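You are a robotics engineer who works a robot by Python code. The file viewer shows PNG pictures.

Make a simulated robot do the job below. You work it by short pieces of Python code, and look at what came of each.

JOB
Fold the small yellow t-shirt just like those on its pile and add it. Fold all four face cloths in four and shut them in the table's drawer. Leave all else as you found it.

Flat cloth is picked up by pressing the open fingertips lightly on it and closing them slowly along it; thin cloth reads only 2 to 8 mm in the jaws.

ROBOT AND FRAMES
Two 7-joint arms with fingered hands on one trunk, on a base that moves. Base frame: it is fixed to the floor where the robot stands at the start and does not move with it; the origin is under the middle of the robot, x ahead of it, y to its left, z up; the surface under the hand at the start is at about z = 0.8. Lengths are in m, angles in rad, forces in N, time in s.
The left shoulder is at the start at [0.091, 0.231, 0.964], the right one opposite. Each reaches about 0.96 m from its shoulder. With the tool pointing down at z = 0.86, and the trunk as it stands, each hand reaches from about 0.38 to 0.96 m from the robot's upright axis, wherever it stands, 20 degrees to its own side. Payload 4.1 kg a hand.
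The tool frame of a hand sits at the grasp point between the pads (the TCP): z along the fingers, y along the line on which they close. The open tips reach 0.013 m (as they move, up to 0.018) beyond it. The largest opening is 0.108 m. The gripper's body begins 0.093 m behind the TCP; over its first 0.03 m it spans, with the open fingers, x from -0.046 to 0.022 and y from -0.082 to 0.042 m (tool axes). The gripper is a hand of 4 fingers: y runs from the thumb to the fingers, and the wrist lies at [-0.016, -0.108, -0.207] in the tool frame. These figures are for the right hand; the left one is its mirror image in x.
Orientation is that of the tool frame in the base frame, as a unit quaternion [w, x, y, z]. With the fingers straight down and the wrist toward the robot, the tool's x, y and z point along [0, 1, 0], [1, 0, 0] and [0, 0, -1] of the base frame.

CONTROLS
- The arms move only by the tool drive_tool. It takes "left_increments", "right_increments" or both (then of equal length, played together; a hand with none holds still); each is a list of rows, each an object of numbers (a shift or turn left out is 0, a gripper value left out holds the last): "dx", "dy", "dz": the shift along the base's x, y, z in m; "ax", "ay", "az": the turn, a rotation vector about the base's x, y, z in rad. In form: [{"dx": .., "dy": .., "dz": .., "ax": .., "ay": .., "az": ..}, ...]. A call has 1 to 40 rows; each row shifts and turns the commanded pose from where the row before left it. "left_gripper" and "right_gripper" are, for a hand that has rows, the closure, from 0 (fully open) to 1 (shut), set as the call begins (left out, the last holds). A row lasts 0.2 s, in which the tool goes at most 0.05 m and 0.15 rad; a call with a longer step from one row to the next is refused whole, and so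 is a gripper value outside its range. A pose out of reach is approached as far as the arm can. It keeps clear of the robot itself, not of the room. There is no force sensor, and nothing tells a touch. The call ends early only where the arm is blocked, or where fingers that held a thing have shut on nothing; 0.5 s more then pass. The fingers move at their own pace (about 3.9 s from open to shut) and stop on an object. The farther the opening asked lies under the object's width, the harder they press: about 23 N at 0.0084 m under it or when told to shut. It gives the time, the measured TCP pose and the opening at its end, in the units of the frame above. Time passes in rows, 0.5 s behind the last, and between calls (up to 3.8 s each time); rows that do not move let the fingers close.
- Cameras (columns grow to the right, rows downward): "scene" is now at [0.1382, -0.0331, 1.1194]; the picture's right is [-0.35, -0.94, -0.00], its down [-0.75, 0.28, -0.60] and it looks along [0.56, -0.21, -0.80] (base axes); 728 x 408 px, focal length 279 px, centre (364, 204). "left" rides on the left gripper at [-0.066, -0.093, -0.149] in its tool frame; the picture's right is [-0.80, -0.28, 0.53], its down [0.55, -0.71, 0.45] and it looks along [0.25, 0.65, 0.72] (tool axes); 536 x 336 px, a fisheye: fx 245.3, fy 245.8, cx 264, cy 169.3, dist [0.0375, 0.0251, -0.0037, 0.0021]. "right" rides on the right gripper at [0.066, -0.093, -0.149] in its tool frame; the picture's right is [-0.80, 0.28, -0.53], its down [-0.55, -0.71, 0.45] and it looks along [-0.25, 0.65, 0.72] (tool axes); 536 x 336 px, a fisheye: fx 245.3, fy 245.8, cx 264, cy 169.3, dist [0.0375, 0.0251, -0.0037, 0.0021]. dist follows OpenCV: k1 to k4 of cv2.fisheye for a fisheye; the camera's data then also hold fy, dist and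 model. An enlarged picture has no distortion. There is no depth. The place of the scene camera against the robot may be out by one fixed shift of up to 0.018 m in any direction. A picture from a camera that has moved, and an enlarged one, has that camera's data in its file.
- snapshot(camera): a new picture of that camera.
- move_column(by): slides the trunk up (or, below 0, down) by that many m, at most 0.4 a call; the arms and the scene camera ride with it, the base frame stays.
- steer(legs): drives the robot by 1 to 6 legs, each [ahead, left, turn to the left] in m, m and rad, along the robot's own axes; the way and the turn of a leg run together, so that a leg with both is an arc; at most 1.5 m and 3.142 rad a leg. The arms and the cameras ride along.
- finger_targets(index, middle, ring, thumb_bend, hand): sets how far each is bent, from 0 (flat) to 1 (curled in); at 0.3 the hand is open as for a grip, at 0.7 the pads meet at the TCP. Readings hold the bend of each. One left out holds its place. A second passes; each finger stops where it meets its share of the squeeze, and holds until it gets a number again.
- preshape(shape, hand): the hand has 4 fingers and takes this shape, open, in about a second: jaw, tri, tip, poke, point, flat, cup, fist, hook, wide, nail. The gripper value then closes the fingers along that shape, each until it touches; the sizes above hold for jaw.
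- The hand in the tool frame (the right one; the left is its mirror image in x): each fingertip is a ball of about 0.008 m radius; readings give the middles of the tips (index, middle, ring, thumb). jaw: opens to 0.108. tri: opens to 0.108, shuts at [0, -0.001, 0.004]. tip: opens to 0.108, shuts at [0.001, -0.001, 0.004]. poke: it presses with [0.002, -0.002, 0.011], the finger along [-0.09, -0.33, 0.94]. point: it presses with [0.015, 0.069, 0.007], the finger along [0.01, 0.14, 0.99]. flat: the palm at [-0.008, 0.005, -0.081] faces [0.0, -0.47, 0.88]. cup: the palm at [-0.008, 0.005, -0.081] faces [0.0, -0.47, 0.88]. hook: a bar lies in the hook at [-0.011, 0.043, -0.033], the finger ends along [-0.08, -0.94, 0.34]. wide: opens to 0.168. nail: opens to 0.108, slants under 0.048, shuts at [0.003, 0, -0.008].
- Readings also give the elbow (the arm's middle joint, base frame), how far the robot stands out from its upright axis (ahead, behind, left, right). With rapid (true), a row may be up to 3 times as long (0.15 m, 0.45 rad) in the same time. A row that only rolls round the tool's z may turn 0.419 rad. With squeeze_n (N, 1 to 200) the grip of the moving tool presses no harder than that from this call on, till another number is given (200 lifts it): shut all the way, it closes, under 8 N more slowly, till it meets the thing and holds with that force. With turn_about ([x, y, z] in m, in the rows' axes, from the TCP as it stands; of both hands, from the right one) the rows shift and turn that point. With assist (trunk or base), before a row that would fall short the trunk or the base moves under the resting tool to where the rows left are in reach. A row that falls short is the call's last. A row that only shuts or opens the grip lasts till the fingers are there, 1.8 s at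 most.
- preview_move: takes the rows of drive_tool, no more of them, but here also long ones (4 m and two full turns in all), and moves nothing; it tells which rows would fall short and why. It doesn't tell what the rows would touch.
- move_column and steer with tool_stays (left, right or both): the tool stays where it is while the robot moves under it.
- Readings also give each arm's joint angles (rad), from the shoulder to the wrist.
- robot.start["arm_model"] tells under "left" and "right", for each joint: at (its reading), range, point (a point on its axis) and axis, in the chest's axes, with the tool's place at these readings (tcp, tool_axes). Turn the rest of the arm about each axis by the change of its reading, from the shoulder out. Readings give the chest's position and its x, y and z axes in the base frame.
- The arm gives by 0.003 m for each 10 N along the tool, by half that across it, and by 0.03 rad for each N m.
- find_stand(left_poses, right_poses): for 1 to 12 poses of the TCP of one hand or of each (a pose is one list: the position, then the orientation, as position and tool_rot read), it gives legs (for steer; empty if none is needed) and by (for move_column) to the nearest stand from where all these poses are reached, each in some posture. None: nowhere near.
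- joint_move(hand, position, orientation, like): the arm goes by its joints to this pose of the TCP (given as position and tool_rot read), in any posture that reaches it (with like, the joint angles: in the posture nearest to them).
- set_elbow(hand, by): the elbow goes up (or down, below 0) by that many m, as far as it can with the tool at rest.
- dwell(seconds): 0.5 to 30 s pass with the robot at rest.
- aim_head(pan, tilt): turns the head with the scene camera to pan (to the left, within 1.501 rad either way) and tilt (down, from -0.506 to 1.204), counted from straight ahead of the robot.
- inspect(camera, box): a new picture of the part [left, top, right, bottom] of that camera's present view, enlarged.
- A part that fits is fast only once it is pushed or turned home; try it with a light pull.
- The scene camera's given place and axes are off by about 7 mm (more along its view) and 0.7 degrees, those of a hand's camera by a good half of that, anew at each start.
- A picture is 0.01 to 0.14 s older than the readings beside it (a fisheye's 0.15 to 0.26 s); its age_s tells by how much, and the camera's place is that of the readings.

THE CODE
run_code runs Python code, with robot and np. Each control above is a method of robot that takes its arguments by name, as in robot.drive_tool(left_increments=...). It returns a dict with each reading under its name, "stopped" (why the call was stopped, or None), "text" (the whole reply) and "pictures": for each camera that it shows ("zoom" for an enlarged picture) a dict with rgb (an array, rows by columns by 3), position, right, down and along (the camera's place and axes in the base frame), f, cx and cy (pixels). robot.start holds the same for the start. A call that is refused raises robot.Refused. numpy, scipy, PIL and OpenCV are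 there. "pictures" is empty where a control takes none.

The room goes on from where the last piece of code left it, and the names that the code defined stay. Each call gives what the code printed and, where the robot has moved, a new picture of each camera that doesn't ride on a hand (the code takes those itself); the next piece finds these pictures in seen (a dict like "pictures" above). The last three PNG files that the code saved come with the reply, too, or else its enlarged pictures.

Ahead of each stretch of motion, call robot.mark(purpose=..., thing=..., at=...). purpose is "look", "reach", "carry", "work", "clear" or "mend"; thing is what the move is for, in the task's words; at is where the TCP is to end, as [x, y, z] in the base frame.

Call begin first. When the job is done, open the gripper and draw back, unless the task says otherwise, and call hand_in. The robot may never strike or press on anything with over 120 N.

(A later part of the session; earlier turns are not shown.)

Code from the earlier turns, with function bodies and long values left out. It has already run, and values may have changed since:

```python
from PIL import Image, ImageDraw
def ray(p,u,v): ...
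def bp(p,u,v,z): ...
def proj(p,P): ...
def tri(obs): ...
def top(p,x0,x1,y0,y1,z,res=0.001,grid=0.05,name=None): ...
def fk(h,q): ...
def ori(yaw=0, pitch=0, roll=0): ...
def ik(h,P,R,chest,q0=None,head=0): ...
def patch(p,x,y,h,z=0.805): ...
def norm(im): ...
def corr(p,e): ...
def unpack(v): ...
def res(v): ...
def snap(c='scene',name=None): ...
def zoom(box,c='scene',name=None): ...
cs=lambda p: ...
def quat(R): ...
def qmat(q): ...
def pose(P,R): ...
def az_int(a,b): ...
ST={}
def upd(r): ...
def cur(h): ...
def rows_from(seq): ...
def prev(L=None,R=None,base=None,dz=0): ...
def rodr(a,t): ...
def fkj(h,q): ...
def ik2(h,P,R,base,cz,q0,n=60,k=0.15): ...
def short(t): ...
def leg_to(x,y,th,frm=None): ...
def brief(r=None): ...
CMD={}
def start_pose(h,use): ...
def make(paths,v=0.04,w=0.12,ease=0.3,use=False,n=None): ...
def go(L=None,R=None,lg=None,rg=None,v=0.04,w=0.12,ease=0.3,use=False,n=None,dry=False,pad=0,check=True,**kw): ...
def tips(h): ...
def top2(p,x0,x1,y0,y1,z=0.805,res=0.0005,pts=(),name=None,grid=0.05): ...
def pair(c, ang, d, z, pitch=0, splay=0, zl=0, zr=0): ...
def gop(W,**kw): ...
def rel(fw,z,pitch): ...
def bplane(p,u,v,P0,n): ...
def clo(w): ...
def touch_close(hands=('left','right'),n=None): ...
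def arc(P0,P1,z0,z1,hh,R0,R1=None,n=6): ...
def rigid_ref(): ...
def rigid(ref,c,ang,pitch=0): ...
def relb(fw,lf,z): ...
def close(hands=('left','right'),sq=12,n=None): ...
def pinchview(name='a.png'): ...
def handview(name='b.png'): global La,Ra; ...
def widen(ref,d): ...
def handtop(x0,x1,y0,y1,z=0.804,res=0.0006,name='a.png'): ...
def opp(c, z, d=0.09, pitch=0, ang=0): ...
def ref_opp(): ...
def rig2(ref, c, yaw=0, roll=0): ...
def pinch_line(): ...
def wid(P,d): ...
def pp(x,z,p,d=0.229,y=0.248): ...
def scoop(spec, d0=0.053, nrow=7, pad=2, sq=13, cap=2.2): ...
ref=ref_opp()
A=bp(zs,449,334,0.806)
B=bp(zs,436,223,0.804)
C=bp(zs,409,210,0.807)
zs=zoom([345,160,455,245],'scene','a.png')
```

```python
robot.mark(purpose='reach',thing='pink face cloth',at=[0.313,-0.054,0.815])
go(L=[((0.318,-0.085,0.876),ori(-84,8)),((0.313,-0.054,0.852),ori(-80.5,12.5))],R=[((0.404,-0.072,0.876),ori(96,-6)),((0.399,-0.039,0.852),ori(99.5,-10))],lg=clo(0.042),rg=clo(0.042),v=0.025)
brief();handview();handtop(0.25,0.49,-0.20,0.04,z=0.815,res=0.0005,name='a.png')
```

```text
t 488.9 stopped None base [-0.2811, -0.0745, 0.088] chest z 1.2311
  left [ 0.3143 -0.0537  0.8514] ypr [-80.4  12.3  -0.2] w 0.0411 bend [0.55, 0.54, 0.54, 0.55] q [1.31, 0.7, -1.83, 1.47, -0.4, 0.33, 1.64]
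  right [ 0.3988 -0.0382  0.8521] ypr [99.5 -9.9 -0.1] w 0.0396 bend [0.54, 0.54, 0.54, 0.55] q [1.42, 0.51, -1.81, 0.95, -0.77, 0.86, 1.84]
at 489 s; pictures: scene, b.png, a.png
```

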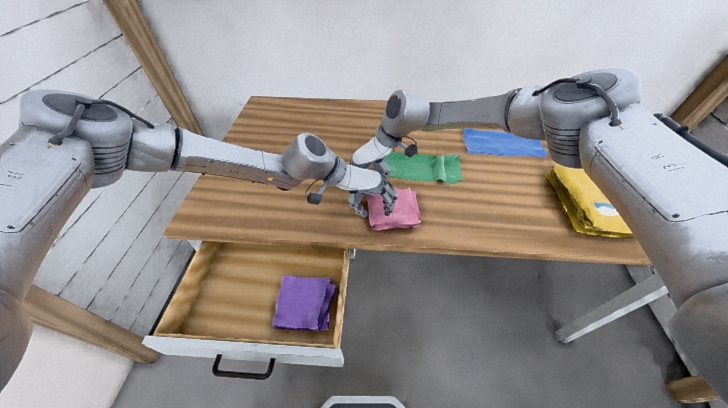

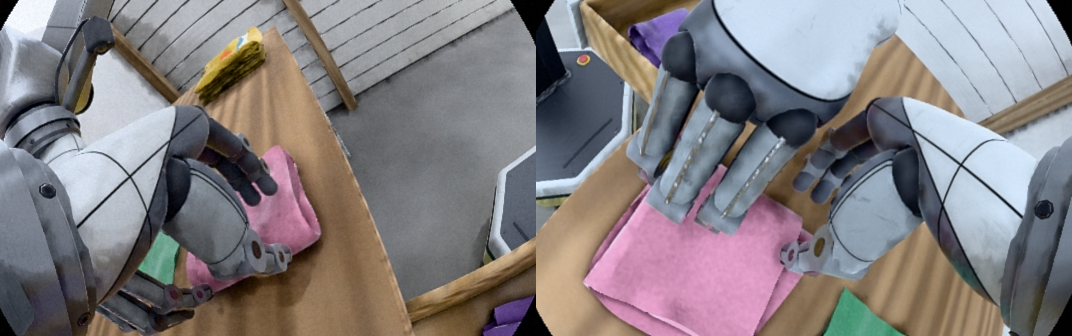

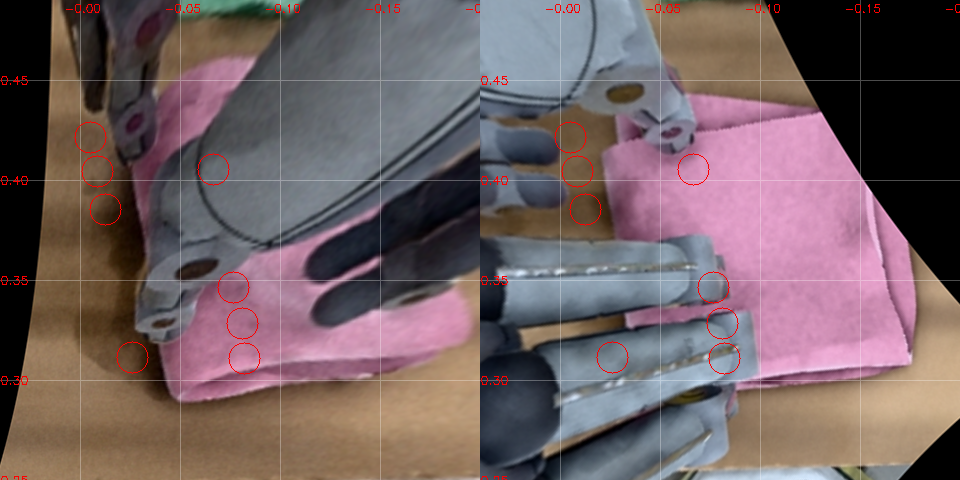

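```python
go(L=[((0.314,-0.054,0.815),ori(-80.5,12.5))],R=[((0.401,-0.040,0.815),ori(99.5,-10))],v=0.014)
print(tips('left').round(4),tips('right').round(4))
go(L=[((0.3145,-0.057,0.8135),ori(-80.5,18.5))],R=[((0.4015,-0.043,0.8135),ori(99.5,-16.5))],n=5,ease=0,lg=1,rg=1,pad=4,use=True,squeeze_n=14)
print(tips('left').round(4),tips('right').round(4));brief();handview('c.png')
z1=zoom([140,170,340,320],'left');z2=zoom([130,150,330,300],'right');Image.fromarray(np.hstack([z1['rgb'],z2['rgb']])).save('b.png');zs=zoom([345,160,455,245],'scene','a.png')
```

```text
[[ 0.3097 -0.0827  0.8212]
 [ 0.3285 -0.081   0.8217]
 [ 0.3452 -0.0773  0.8256]
 [ 0.3105 -0.0266  0.8099]] [[ 0.3872 -0.0141  0.8083]
 [ 0.4059 -0.0098  0.8091]
 [ 0.4229 -0.0063  0.8132]
 [ 0.4081 -0.0684  0.8205]]
[[ 0.3087 -0.0692  0.8185]
 [ 0.3269 -0.0701  0.822 ]
 [ 0.3444 -0.0624  0.821 ]
 [ 0.3121 -0.045   0.8129]] [[ 0.3904 -0.0414  0.8108]
 [ 0.41   -0.037   0.8103]
 [ 0.4284 -0.0363  0.8159]
 [ 0.4039 -0.0624  0.8199]]
t 492.6 stopped None base [-0.2811, -0.0745, 0.088] chest z 1.2312
  left [ 0.3147 -0.0571  0.8197] ypr [-80.5  18.6   0.1] w 0.0126 bend [0.68, 0.66, 0.68, 0.64] q [1.12, 0.67, -1.68, 1.39, -0.38, 0.37, 1.46]
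  right [ 0.4005 -0.0416  0.8161] ypr [ 99.4 -16.5  -0.1] w 0.0066 bend [0.7, 0.71, 0.71, 0.59] q [1.41, 0.42, -1.89, 0.84, -0.81, 0.88, 1.88]
at 493 s; pictures: scene, c.png, b.png, a.png
```

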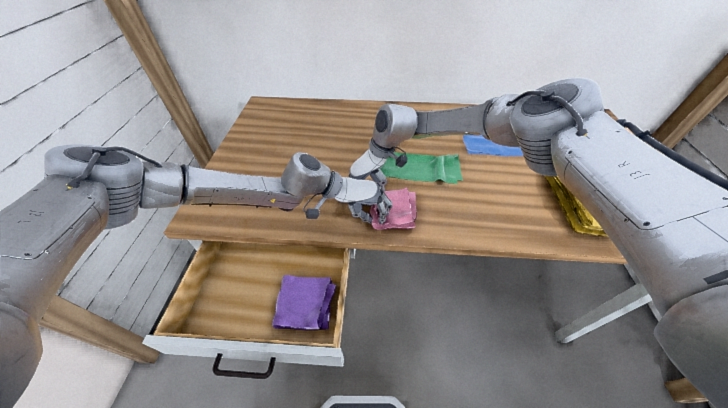

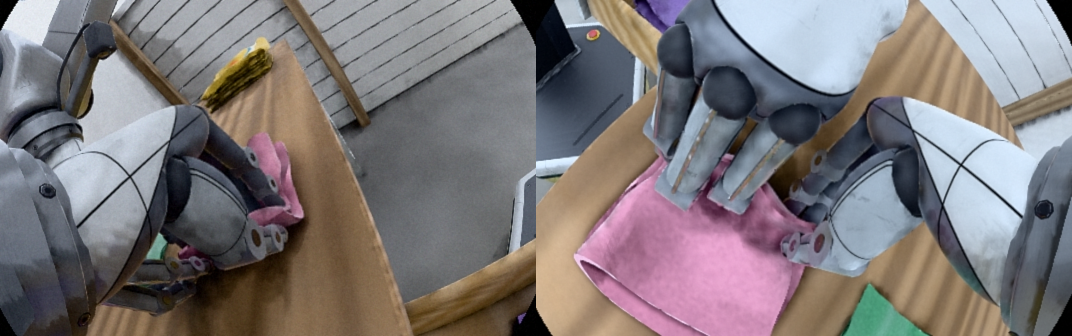

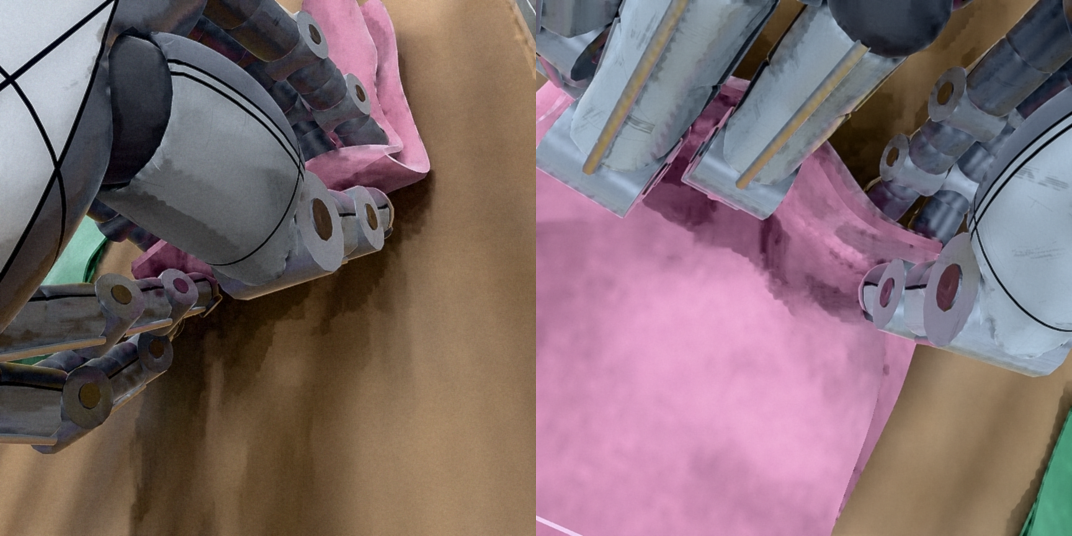

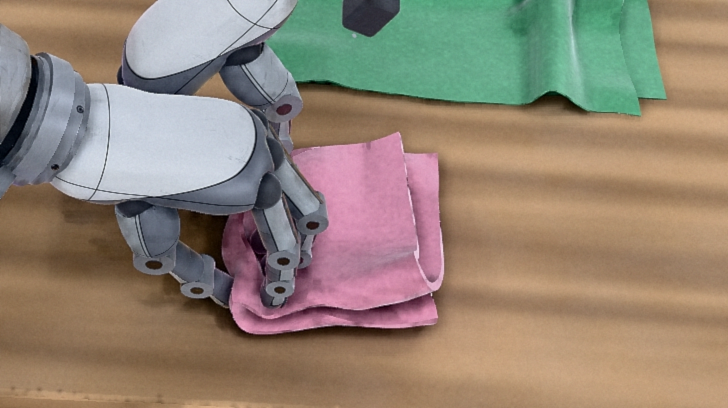

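```python
ref=ref_opp();d=ref['R'][0]-ref['L'][0];a0=np.degrees(np.arctan2(d[1],d[0]));print(ref['c'],a0,np.linalg.norm(d));yw=1.6-a0
c0=ref['c']
W1=[rig2(ref,(c0[0],c0[1],0.87),0,3),rig2(ref,(0.34,c0[1]+0.01,0.945),yw*0.3,8)]
W2=[rig2(ref,(0.20,0.13,0.945),yw,8),rig2(ref,(0.125,0.16,0.87),yw,6),rig2(ref,(0.122,0.192,0.80),yw,6),rig2(ref,(0.122,0.245,0.762),yw,8),rig2(ref,(0.122,0.295,0.727),yw,11),rig2(ref,(0.122,0.325,0.708),yw,14)]
for base in[None,(-0.297,0.02,0.12),(-0.297,0.08,0.12)]:
    P=W1[1:]+W2 if base is None else W2
    print(base,short(prev(L=[p[0] for p in P],R=[p[1] for p in P],base=base))[:200])
```

```text
[ 0.3576  -0.04935  0.8179 ] 10.240191841444632 0.08726310789789696
None right hand would fall short: row 6, 7 (row 6: the arm would meet the robot's body; short by 0.008 m and 0.0 rad; the last pose is in reach with the trunk moved by -0.45 m; with assist the robot looks 
(-0.297, 0.02, 0.12) every row is in reach
(-0.297, 0.08, 0.12) every row is in reach
at 493 s; pictures: scene
```

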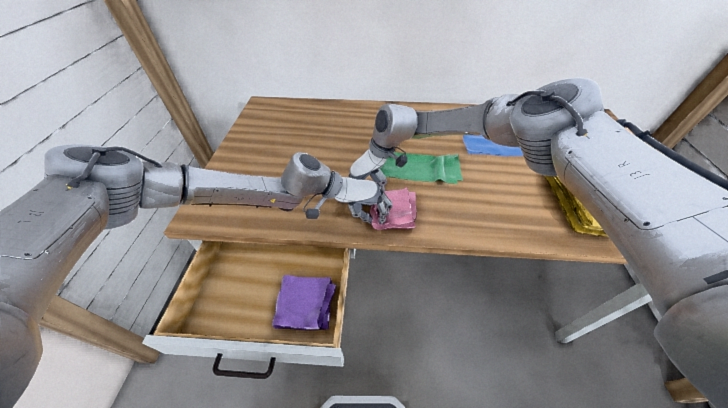

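```python
robot.mark(purpose='carry',thing='pink face cloth',at=[0.078,0.325,0.708])
gop(W1,v=0.03,lg=1,rg=1)
upd(robot.steer(legs=[leg_to(-0.297,0.035,0.12)]));CMD.clear();brief()
gop(W2,dry=True)
gop(W2[:3],v=0.033)
brief();handview('b.png');zs=zoom([250,220,400,360],'scene','a.png')
```

```text
t 496.4 stopped None base [-0.2962, 0.0353, 0.114] chest z 1.2289
  left [0.2797 0.0815 0.9407] ypr [-81.5  10.5   1.1] w 0.0051 bend [0.68, 0.68, 0.69, 0.66] q [1.51, 0.81, -1.87, 1.64, -0.47, 0.36, 1.8]
  right [0.3665 0.0952 0.9412] ypr [98.5 -8.6 -0.9] w 0.0 bend [0.7, 0.7, 0.72, 0.62] q [1.57, 0.64, -1.83, 1.18, -0.76, 0.83, 2.01]
14 rows: every row is in reach
t 499.7 stopped None base [-0.2962, 0.0351, 0.114] chest z 1.2289
  left [0.0778 0.192  0.8011] ypr [-89.2  12.6  -0.1] w 0.0048 bend [0.67, 0.68, 0.7, 0.66] q [1.02, 1.1, -1.85, 1.96, -0.67, 0.26, 1.42]
  right [0.165  0.1948 0.7981] ypr [ 90.7 -10.6  -0.2] w 0.0 bend [0.7, 0.7, 0.72, 0.62] q [1.73, 0.25, -2.25, 1.52, -1.01, 0.15, 2.82]
at 500 s; pictures: scene, b.png, a.png
```

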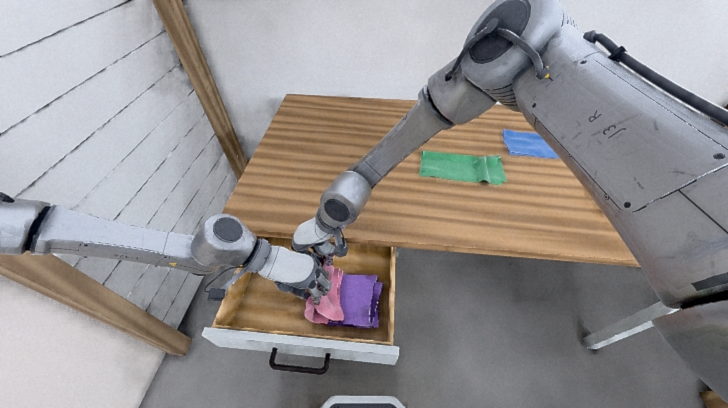

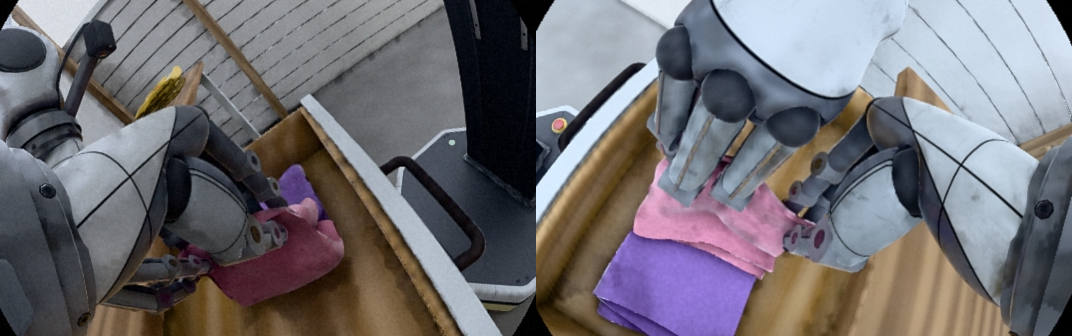

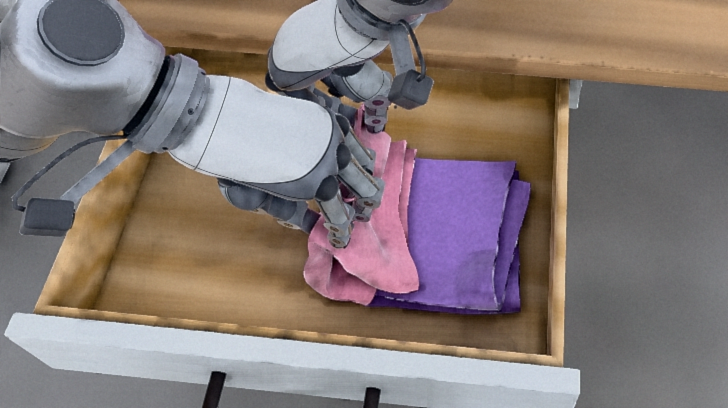

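```python
gop(W2[3:],v=0.022)
brief();handview('b.png');zs=zoom([220,235,390,360],'scene','a.png');print(tips('left').round(4),tips('right').round(4))
```

```text
t 502.2 stopped None base [-0.2962, 0.0351, 0.114] chest z 1.2306
  left [0.0791 0.3208 0.7129] ypr [-89.5   5.    0.8] w 0.0036 bend [0.68, 0.69, 0.7, 0.67] q [0.82, 1.18, -1.76, 1.7, -0.64, 0.44, 1.16]
  right [0.1655 0.325  0.7095] ypr [90.3 -3.1 -0.4] w 0.0 bend [0.7, 0.7, 0.72, 0.62] q [1.36, -0.0, -2.05, 0.97, -0.98, 0.27, 2.56]
[[0.0689 0.3135 0.7086]
 [0.0894 0.3109 0.7108]
 [0.1075 0.3134 0.7128]
 [0.0791 0.3352 0.7079]] [[0.1542 0.3277 0.7038]
 [0.176  0.3293 0.7023]
 [0.1929 0.3251 0.71  ]
 [0.1664 0.3058 0.7081]]
at 502 s; pictures: scene, b.png, a.png
```

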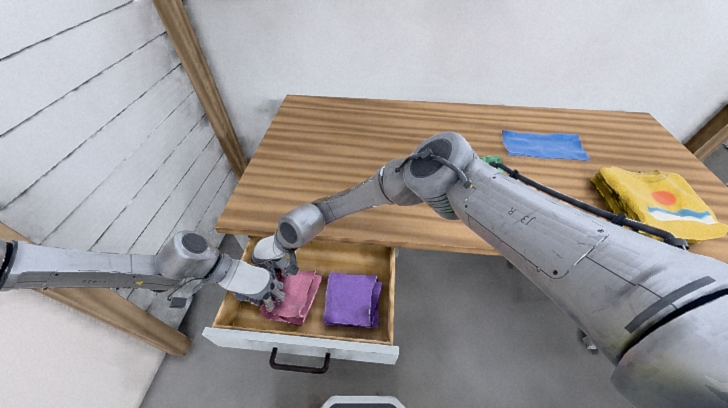

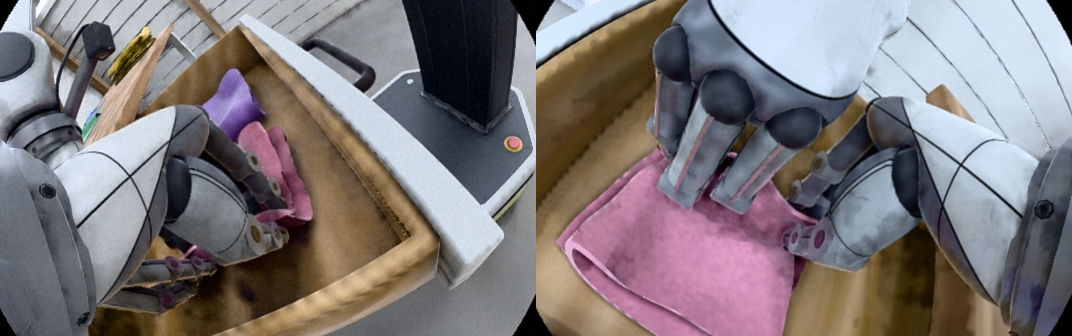

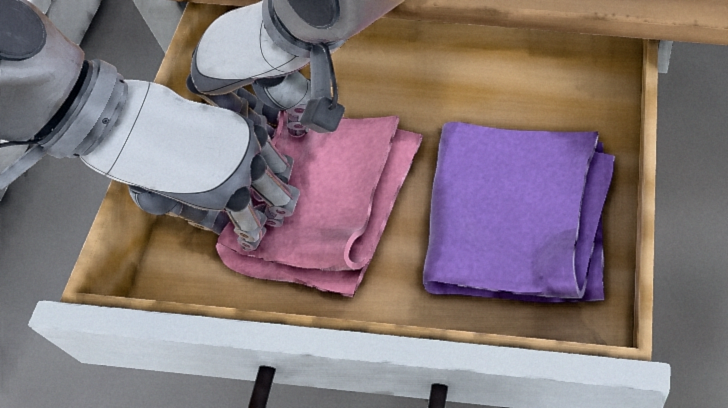

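```python
robot.mark(purpose='clear',thing='pink face cloth',at=[0.15,0.2,0.88])
gop([rig2(ref,(0.122,0.321,0.712),yw,15)],lg=clo(0.037),rg=clo(0.037),n=6,ease=0)
gop([rig2(ref,(0.122,0.321,0.75),yw,15),rig2(ref,(0.125,0.30,0.83),yw,16),rig2(ref,(0.21,0.16,0.89),yw,17)],v=0.035)
brief();handview();zs=zoom([220,235,400,360],'scene','a.png');top2(zs,0.0,0.25,0.0,0.42,z=0.70,res=0.0005,name='c.png')
```

```text
t 507.0 stopped None base [-0.2962, 0.0351, 0.114] chest z 1.2285
  left [0.167  0.1571 0.8908] ypr [-89.2   1.5  -0.1] w 0.0384 bend [0.57, 0.56, 0.56, 0.55] q [1.5, 0.96, -1.99, 1.88, -0.81, 0.37, 1.95]
  right [0.2555 0.1594 0.8864] ypr [90.8  0.7 -0.6] w 0.0378 bend [0.56, 0.56, 0.56, 0.56] q [1.52, 0.62, -1.86, 1.52, -0.98, 0.39, 2.42]
at 507 s; pictures: scene, b.png, a.png, c.png
```

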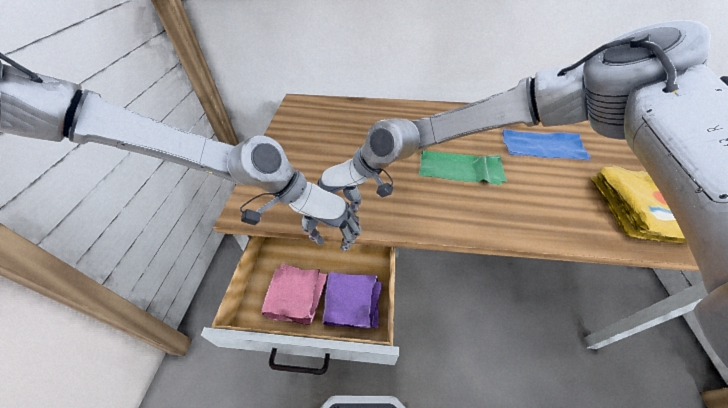

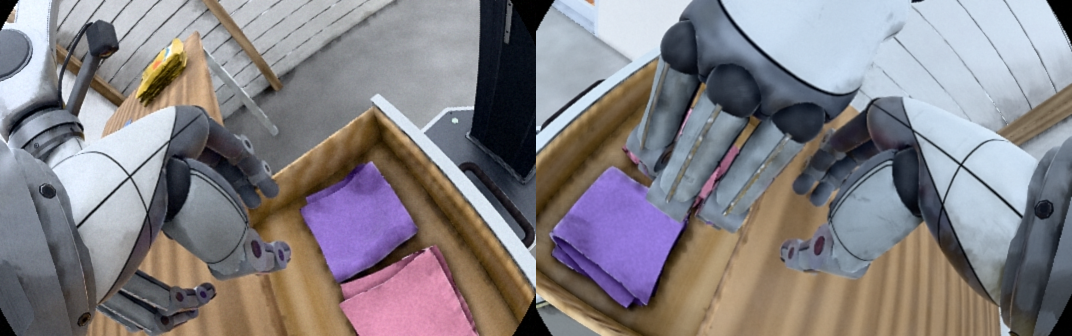

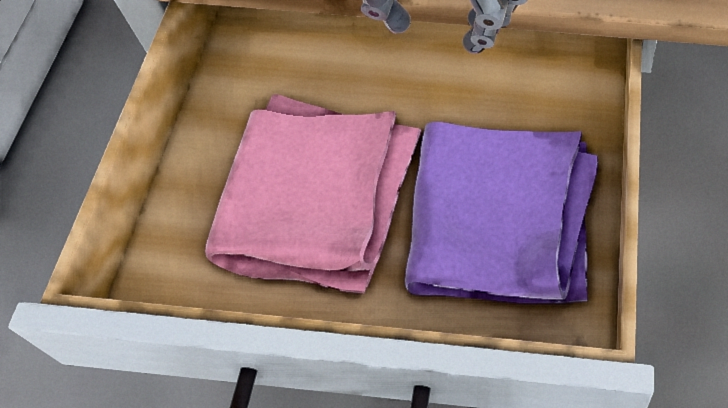

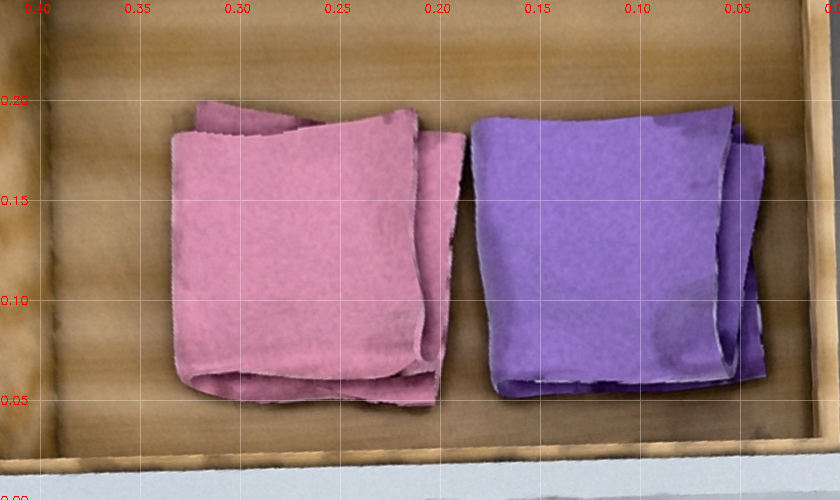

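```python
zs=zoom([410,140,520,195],'scene','a.png');top2(zs,0.44,0.66,-0.36,0.0,z=0.805,res=0.0005,name='b.png')
P=[opp((0.50,-0.06),0.88,0.088,0),opp((0.55,-0.055),0.836,0.088,-3),opp((0.55,-0.055),0.81,0.088,-8),opp((0.55,-0.18),0.91,0.088,0),opp((0.55,-0.30),0.822,0.088,15),opp((0.55,-0.34),0.83,0.088,12),opp((0.55,-0.19),0.812,0.088,-14),opp((0.5,-0.19),0.94,0.088,-8)]
for base in[(-0.15,-0.2,0.0),(-0.13,-0.2,0.0),(-0.11,-0.2,0.0),(-0.12,-0.23,0.05)]:
    for dz in(0,-0.05):
        print(base,dz,short(prev(L=[p[0] for p in P],R=[p[1] for p in P],base=base,dz=dz))[:130])
print({k:v for k,v in ST.items() if 'stand' in k.lower() or 'elbow' in k.lower()})
```

```text
(-0.15, -0.2, 0.0) 0 right hand would fall short: row 2, 3, 4, 7 (row 2: the arm is stretched; short by 0.038 m and 0.017 rad; another posture of the a
(-0.15, -0.2, 0.0) -0.05 right hand would fall short: row 2, 3, 4 (row 2: joint 4 at its end (1 is at the shoulder); short by 0.025 m and 0.017 rad; anothe
(-0.13, -0.2, 0.0) 0 right hand would fall short: row 2, 3, 4 (row 2: the arm is stretched; short by 0.018 m and 0.017 rad; another posture of the arm 
(-0.13, -0.2, 0.0) -0.05 right hand would fall short: row 2, 3 (row 2: the arm is stretched; short by 0.004 m and 0.0 rad; another posture of the arm reach
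(-0.11, -0.2, 0.0) 0 right hand would fall short: row 3 (row 3: joint 3 at its end (1 is at the shoulder); short by 0.01 m and 0.035 rad; another postu
(-0.11, -0.2, 0.0) -0.05 every row is in reach
(-0.12, -0.23, 0.05) 0 right hand would fall short: row 2, 3 (row 2: the arm is stretched; short by 0.009 m and 0.0 rad; another posture of the arm reach
(-0.12, -0.23, 0.05) -0.05 right hand would fall short: row 3 (row 3: the arm is stretched; short by 0.014 m and 0.052 rad; another posture of the arm reache
{'left_elbow': [0.059, 0.525, 1.276], 'right_elbow': [0.203, -0.24, 1.25], 'stands out': [0.67, 0.29, 0.53, 0.41]}
at 507 s; pictures: scene, a.png, b.png
```

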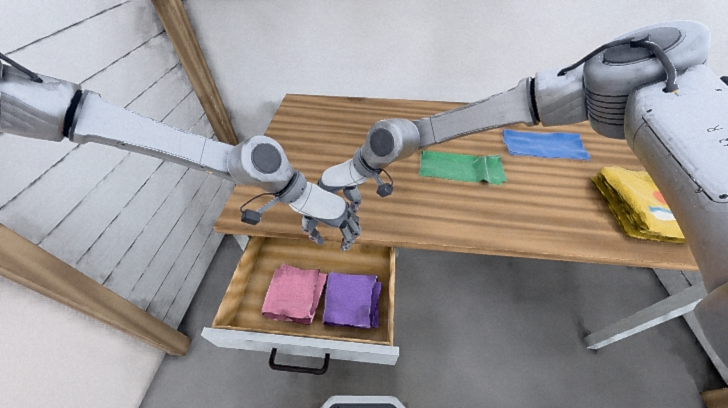

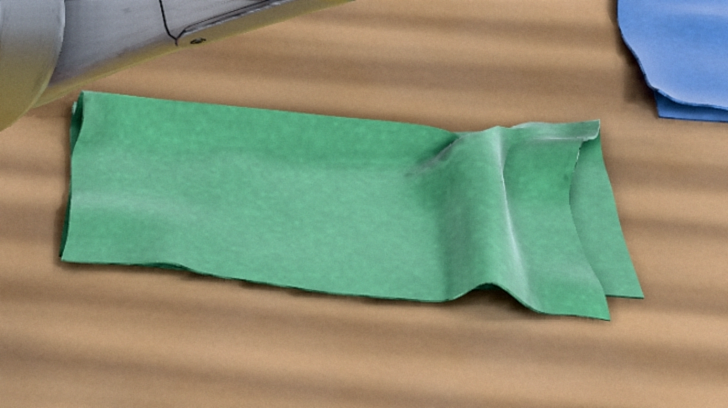

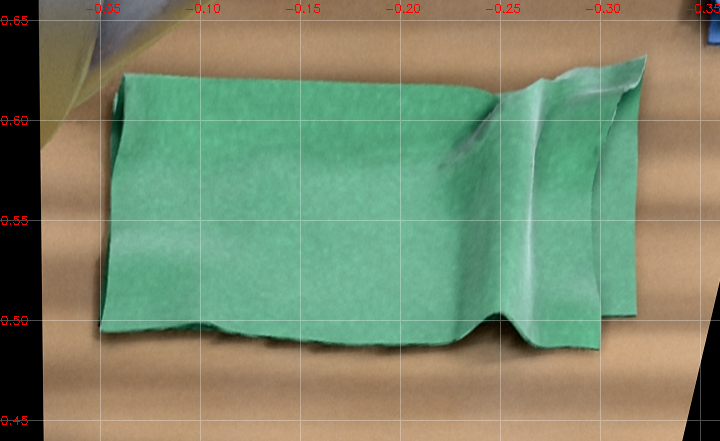

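```python
def opm(c,z,d=0.088,pitch=0,ang=0):
    # mirrored: left hand far, right hand near; pitch>0 tips the fingers toward +y
    a=np.radians(ang);u=np.array([np.cos(a),np.sin(a)]);c=np.array(c,float)
    return (np.r_[c+u*d/2,z],ori(ang-90,-pitch)),(np.r_[c-u*d/2,z],ori(ang+90,pitch))
P=[opm((0.556,-0.06),0.88,0.088,0),opm((0.556,-0.06),0.836,0.088,-3,-4),opm((0.556,-0.06),0.81,0.088,-8,-4),opm((0.556,-0.18),0.91,0.088,0),opm((0.556,-0.30),0.822,0.088,15),opm((0.556,-0.34),0.83,0.088,12),opm((0.556,-0.19),0.812,0.088,-14),opm((0.5,-0.19),0.94,0.088,-8)]
for base in[(-0.11,-0.27,0.0),(-0.09,-0.27,0.0),(-0.07,-0.27,0.0),(-0.09,-0.30,0.0)]:
    for dz in(0,-0.05):
        print(base,dz,short(prev(L=[p[0] for p in P],base=base,dz=dz))[:110],'|',short(prev(R=[p[1] for p in P],base=base,dz=dz))[:110])
P=[opm((0.2,-0.05),0.94,0.088,-5),opm((0.122,-0.025),0.86,0.088,-10),opm((0.122,0.1),0.79,0.088,-12),opm((0.122,0.16),0.725,0.088,-12)]
for base in[(-0.297,0.0,0.1),(-0.297,-0.08,0.15),(-0.28,-0.15,0.3),(-0.25,-0.22,0.45)]:
    print(base,short(prev(L=[p[0] for p in P],base=base))[:110],'|',short(prev(R=[p[1] for p in P],base=base))[:110])
```

```text
(-0.11, -0.27, 0.0) 0 every row is in reach | every row is in reach
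(-0.11, -0.27, 0.0) -0.05 every row is in reach | every row is in reach
(-0.09, -0.27, 0.0) 0 every row is in reach | every row is in reach
(-0.09, -0.27, 0.0) -0.05 every row is in reach | right hand would fall short: row 3 (row 3: the arm would meet the other arm; short by 0.026 m and 0.087 rad; a
(-0.07, -0.27, 0.0) 0 every row is in reach | every row is in reach
(-0.07, -0.27, 0.0) -0.05 left hand would fall short: row 6 (row 6: the arm would meet the other arm; short by 0.01 m and 0.017 rad; ano | right hand would fall short: row 2, 3, 8 (row 2: the arm would meet the other arm; short by 0.033 m and 0.07 r
(-0.09, -0.3, 0.0) 0 every row is in reach | every row is in reach
(-0.09, -0.3, 0.0) -0.05 every row is in reach | right hand would fall short: row 1, 2, 3, 4, 8 (row 1: the arm would meet the other arm; short by 0.018 m and 
(-0.297, 0.0, 0.1) left hand would fall short: row 1, 2 (row 1: the arm would meet the other arm; short by 0.08 m and 0.035 rad;  | every row is in reach
(-0.297, -0.08, 0.15) left hand would fall short: row 1 (row 1: the arm would meet the other arm; short by 0.05 m and 0.035 rad; ano | right hand would fall short: row 4 (row 4: the arm would meet the other arm; short by 0.041 m and 0.0 rad; ano
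(-0.28, -0.15, 0.3) left hand would fall short: row 1, 2 (row 1: the arm would meet the other arm; short by 0.051 m and 0.07 rad;  | right hand would fall short: row 3, 4 (row 3: the arm would meet the other arm; short by 0.016 m and 0.0 rad; 
(-0.25, -0.22, 0.45) left hand would fall short: row 1, 2, 3, 4 (row 1: the arm would meet the other arm; short by 0.049 m and 0.12 | right hand would fall short: row 3, 4 (row 3: the arm would meet the other arm; short by 0.033 m and 0.0 rad;
at 507 s; pictures: scene
```

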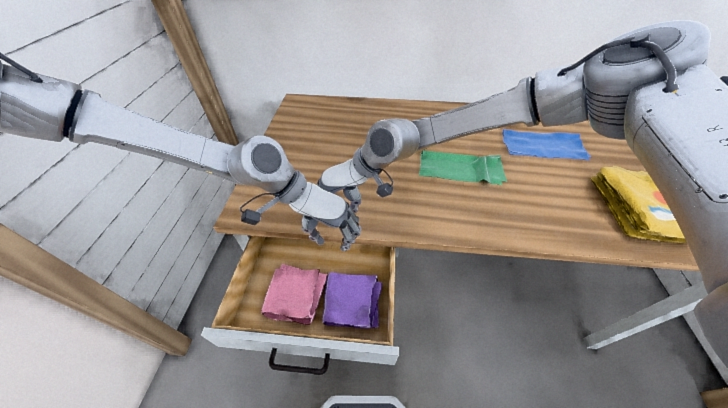

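```python
robot.mark(purpose='reach',thing='green face cloth',at=[0.515,-0.06,0.811])
upd(robot.steer(legs=[leg_to(-0.27,-0.12,0.07),leg_to(-0.10,-0.27,0.0,frm=(-0.27,-0.12,0.07))]));CMD.clear();brief()
pl,Rl=cur('left');pr,Rr=cur('right')
Lg,Rg=opm((0.5565,-0.062),0.836,0.085,0,-4.5)
L=[((pl[0]+0.03,pl[1]+0.13,0.895),ori(-92,0)),((0.54,-0.02,0.885),ori(-94,2)),((0.598,-0.05,0.86),ori(-94.5,3)),(Lg[0],ori(-94.5,3.2))]
R=[((pr[0]+0.005,pr[1],0.885),ori(86,0)),((0.495,-0.14,0.88),ori(86,-1)),((0.512,-0.075,0.858),ori(85.5,-2)),(Rg[0],ori(85.5,-2.2))]
go(L=L,R=R,v=0.035,dry=True)
```

```text
t 510.2 stopped None base [-0.1, -0.2714, -0.01] chest z 1.2284
  left [ 0.3758 -0.2043  0.8903] ypr [-96.    1.4  -0. ] w 0.0384 bend [0.57, 0.56, 0.56, 0.55] q [1.5, 0.96, -1.99, 1.88, -0.81, 0.37, 1.95]
  right [ 0.4638 -0.2124  0.8857] ypr [83.9  0.7 -0.5] w 0.0378 bend [0.56, 0.56, 0.56, 0.56] q [1.52, 0.62, -1.86, 1.52, -0.98, 0.39, 2.42]
13 rows: every row is in reach
at 510 s; pictures: scene
```

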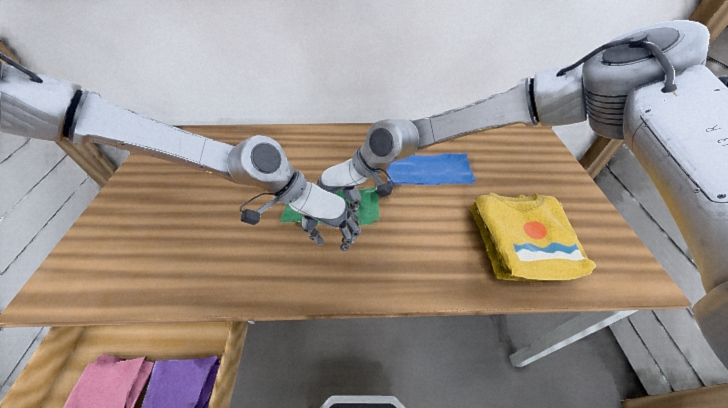

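```python
L=[((pl[0]+0.02,pl[1]+0.14,0.895),ori(-92,0)),((0.54,-0.02,0.885),ori(-94,2)),((0.60,-0.04,0.862),ori(-94.5,3)),(Lg[0],ori(-94.5,3.2))]
R=[((pr[0]+0.005,pr[1],0.885),ori(86,0)),((0.492,-0.175,0.88),ori(86,-1)),((0.51,-0.11,0.862),ori(85.5,-2)),(Rg[0],ori(85.5,-2.2))]
go(L=L,R=R,v=0.035,lg=clo(0.035),rg=clo(0.035))
brief();handview();handtop(0.45,0.67,-0.16,0.04,z=0.804,res=0.0005,name='a.png');zs=zoom([255,170,400,240],'scene','c.png')
```

```text
t 514.0 stopped None base [-0.1, -0.2714, -0.008] chest z 1.2285
  left [ 0.5982 -0.0643  0.8361] ypr [-94.6   3.1   0. ] w 0.0363 bend [0.57, 0.57, 0.57, 0.56] q [1.23, 0.79, -1.76, 0.87, -0.43, 1.04, 1.3]
  right [ 0.5129 -0.0578  0.8361] ypr [85.8 -1.9 -0.1] w 0.0351 bend [0.57, 0.57, 0.57, 0.57] q [1.45, 0.13, -1.8, 0.86, -0.82, 0.6, 2.24]
at 514 s; pictures: scene, b.png, a.png, c.png
```

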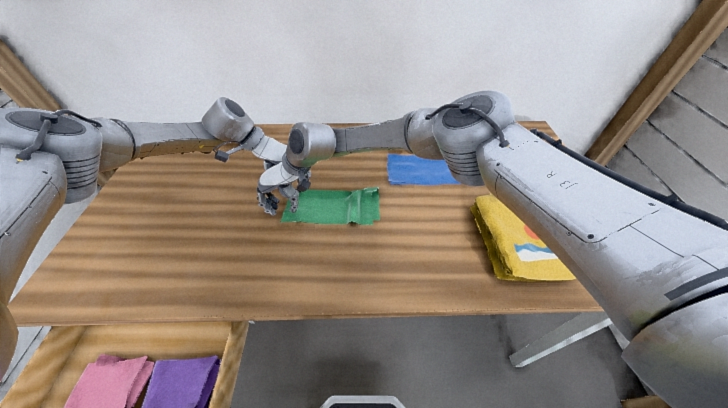

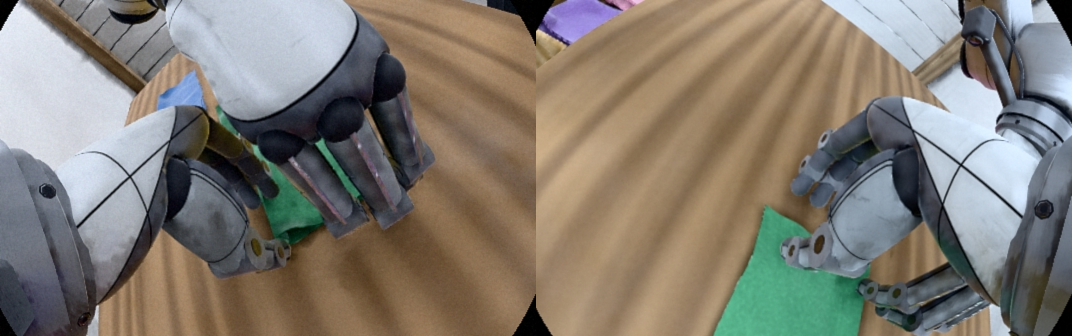

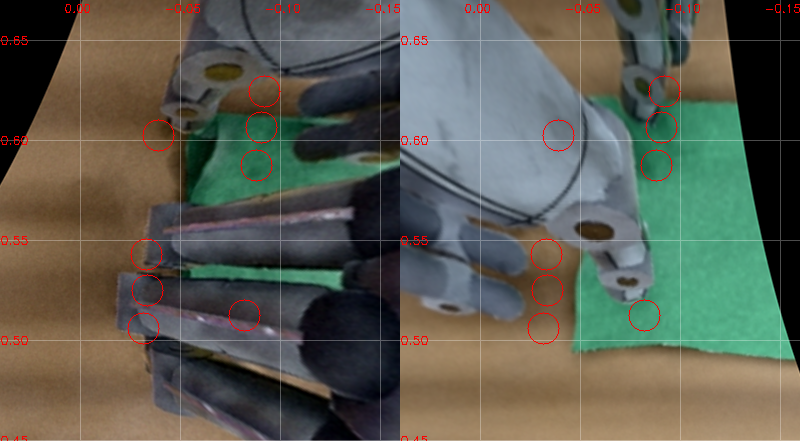

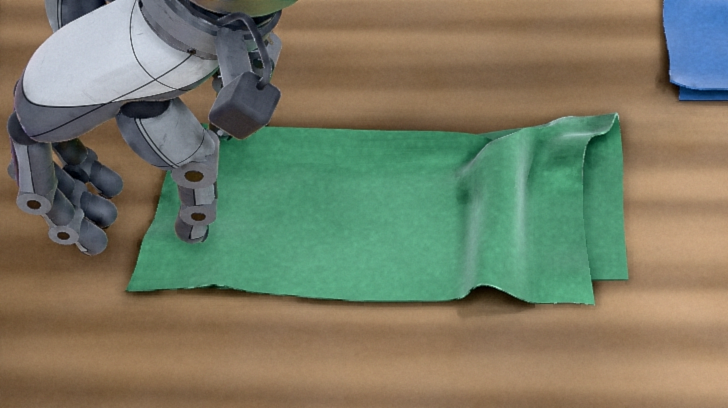

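```python
go(L=[((0.598,-0.063,0.8098),ori(-94.5,3.0))],R=[((0.514,-0.056,0.8095),ori(85.5,-2.3))],v=0.013)
print(tips('left').round(4),tips('right').round(4));brief();handview('c.png')
z1=zoom([205,150,405,300],'left');z2=zoom([190,160,390,320],'right');Image.fromarray(np.hstack([z1['rgb'],z2['rgb']])).save('b.png')
```

```text
[[ 0.5873 -0.0873  0.8116]
 [ 0.606  -0.0897  0.8121]
 [ 0.6244 -0.0915  0.8152]
 [ 0.6021 -0.0383  0.8097]] [[ 0.5068 -0.0312  0.8084]
 [ 0.5262 -0.0324  0.8081]
 [ 0.5441 -0.0321  0.8116]
 [ 0.5138 -0.0822  0.8117]]
t 515.1 stopped None base [-0.1, -0.2714, -0.008] chest z 1.2289
  left [ 0.5982 -0.0634  0.8141] ypr [-94.6   3.    0.2] w 0.0366 bend [0.57, 0.57, 0.57, 0.56] q [1.19, 0.75, -1.76, 0.8, -0.42, 1.04, 1.26]
  right [ 0.514  -0.0563  0.8136] ypr [85.1 -2.3  0. ] w 0.0354 bend [0.58, 0.57, 0.57, 0.57] q [1.41, 0.09, -1.81, 0.78, -0.81, 0.61, 2.2]
at 515 s; pictures: scene, c.png, b.png
```

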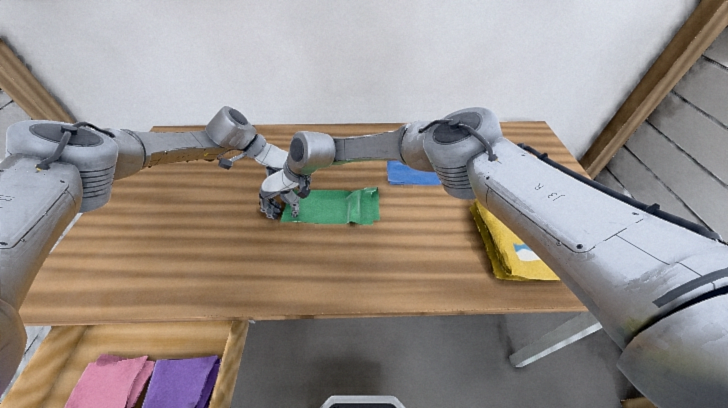

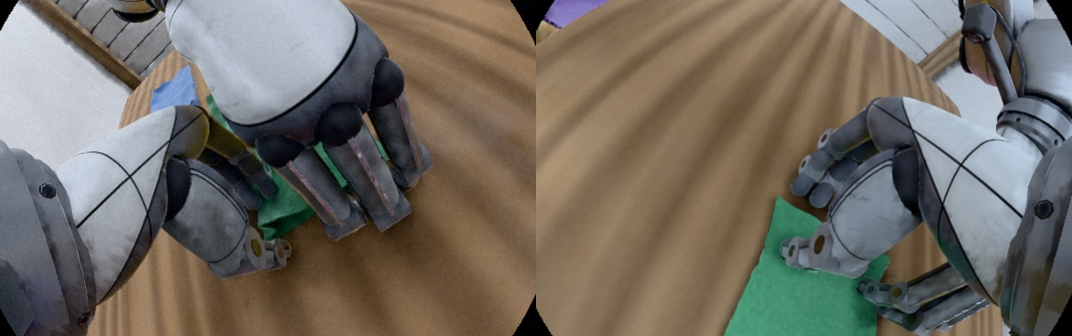

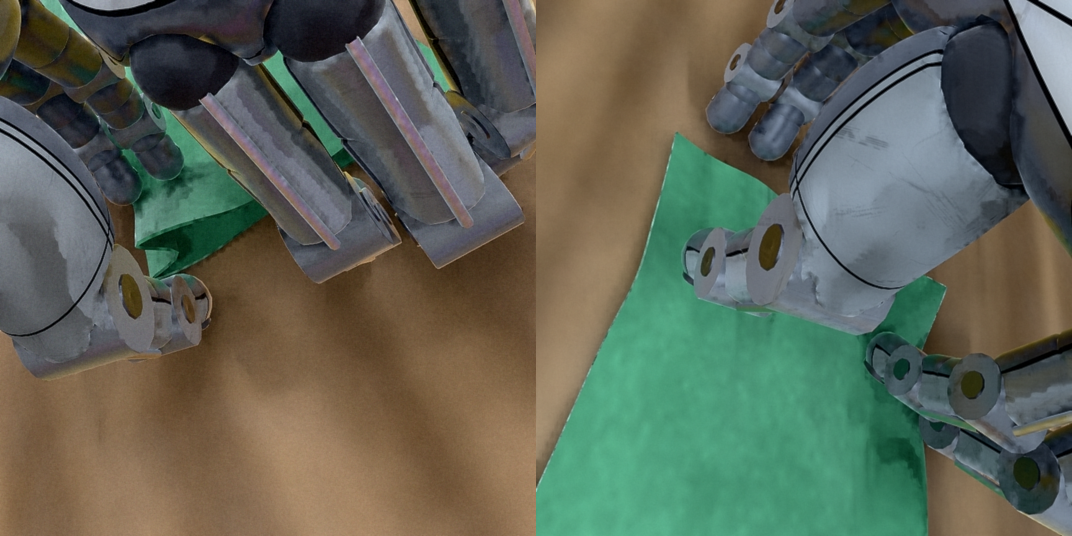

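```python
scoop({'left':((0.598,-0.063,0.8094),-94.5,2.7),'right':((0.514,-0.056,0.809),85.5,-2.5)},d0=0.052,sq=12)
print(tips('left').round(4),tips('right').round(4));brief();handview('c.png')
z1=zoom([225,160,385,280],'left');z2=zoom([200,170,360,300],'right');Image.fromarray(np.hstack([z1['rgb'],z2['rgb']])).save('b.png');zs=zoom([255,175,330,235],'scene','a.png')
```

```text
[[ 0.5904 -0.0631  0.8121]
 [ 0.6087 -0.0675  0.8117]
 [ 0.6263 -0.0659  0.8144]
 [ 0.5994 -0.0503  0.8099]] [[ 0.5055 -0.0507  0.8098]
 [ 0.5254 -0.0491  0.8084]
 [ 0.5429 -0.0574  0.8138]
 [ 0.5141 -0.0681  0.811 ]]
t 517.4 stopped None base [-0.1, -0.2714, -0.01] chest z 1.2285
  left [ 0.5988 -0.0637  0.8148] ypr [-94.4   6.    0.1] w 0.0 bend [0.71, 0.71, 0.72, 0.66] q [1.17, 0.74, -1.74, 0.77, -0.39, 1.08, 1.22]
  right [ 0.5152 -0.0556  0.8146] ypr [85.3 -5.5  0. ] w 0.0 bend [0.7, 0.69, 0.71, 0.69] q [1.44, 0.05, -1.84, 0.72, -0.81, 0.66, 2.23]
at 517 s; pictures: scene, c.png, b.png, a.png
```

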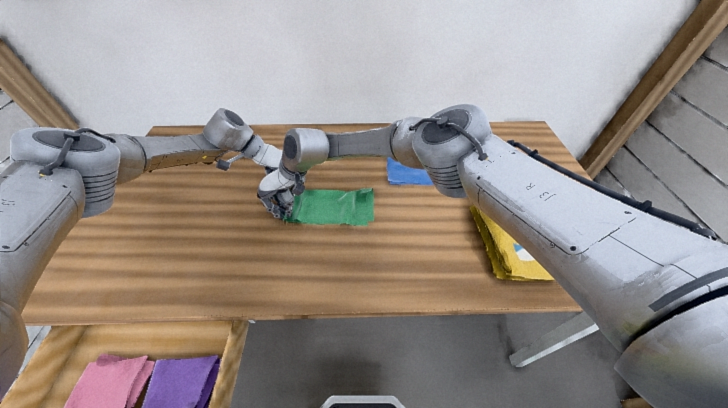

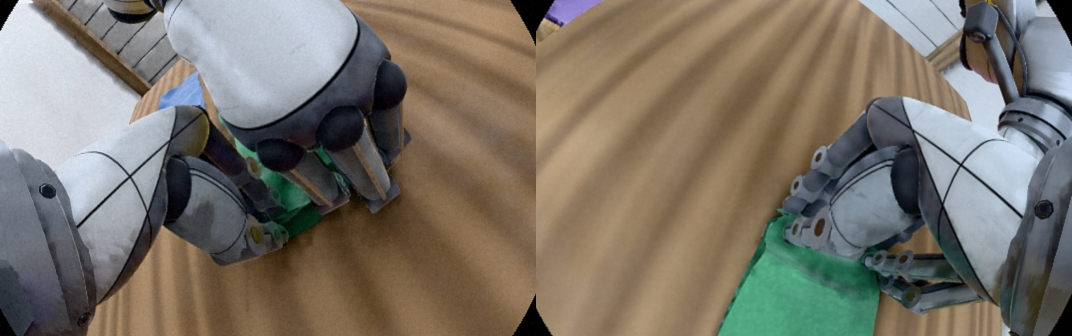

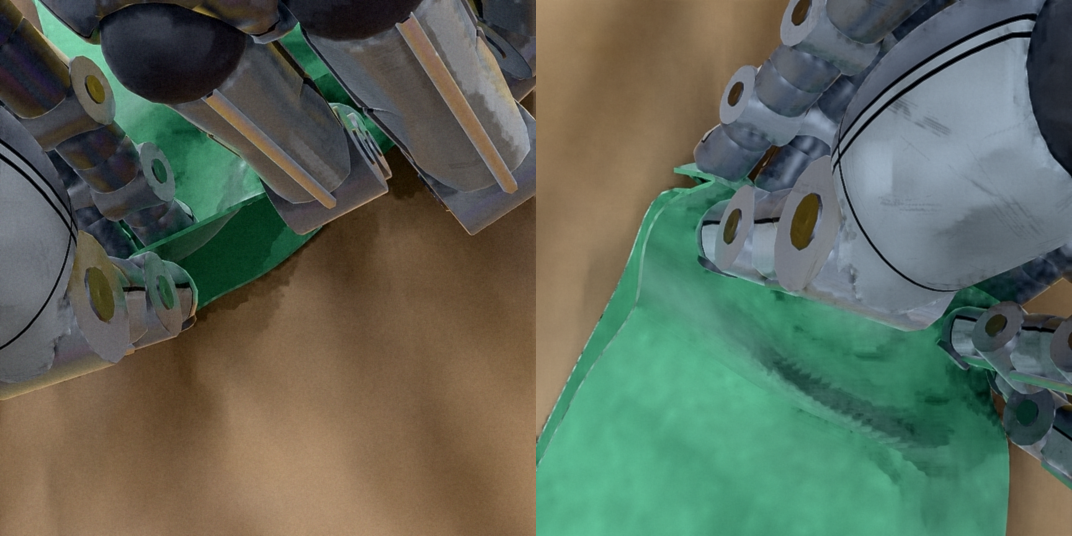

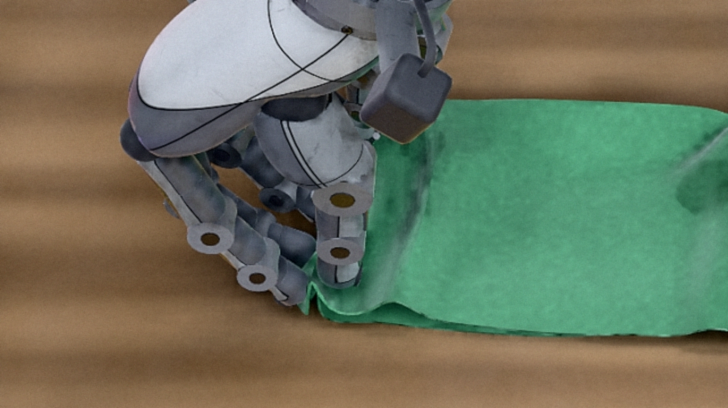

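```python
robot.mark(purpose='work',thing='green face cloth',at=[0.515,-0.28,0.822])
ref=ref_opp();c0=ref['c'];print(c0)
gop([rig2(ref,c0+[0,-0.006,0.025],0,2),rig2(ref,c0+[0,-0.035,0.065],0,5)],v=0.02)
brief();handview('c.png')
z1=zoom([225,160,385,300],'left');z2=zoom([170,170,360,330],'right');Image.fromarray(np.hstack([z1['rgb'],z2['rgb']])).save('b.png');zs=zoom([270,160,395,240],'scene','a.png')
```

```text
[ 0.557   -0.05965  0.8147 ]
t 519.8 stopped None base [-0.1, -0.2714, -0.008] chest z 1.2292
  left [ 0.5977 -0.0992  0.8745] ypr [-94.4   1.3  -0.3] w 0.0 bend [0.71, 0.71, 0.72, 0.67] q [1.33, 0.8, -1.81, 0.98, -0.46, 0.98, 1.42]
  right [ 0.514  -0.0916  0.8747] ypr [85.3 -0.9  0.6] w 0.0 bend [0.7, 0.7, 0.72, 0.7] q [1.5, 0.27, -1.78, 1.03, -0.83, 0.59, 2.29]
at 520 s; pictures: scene, c.png, b.png, a.png
```

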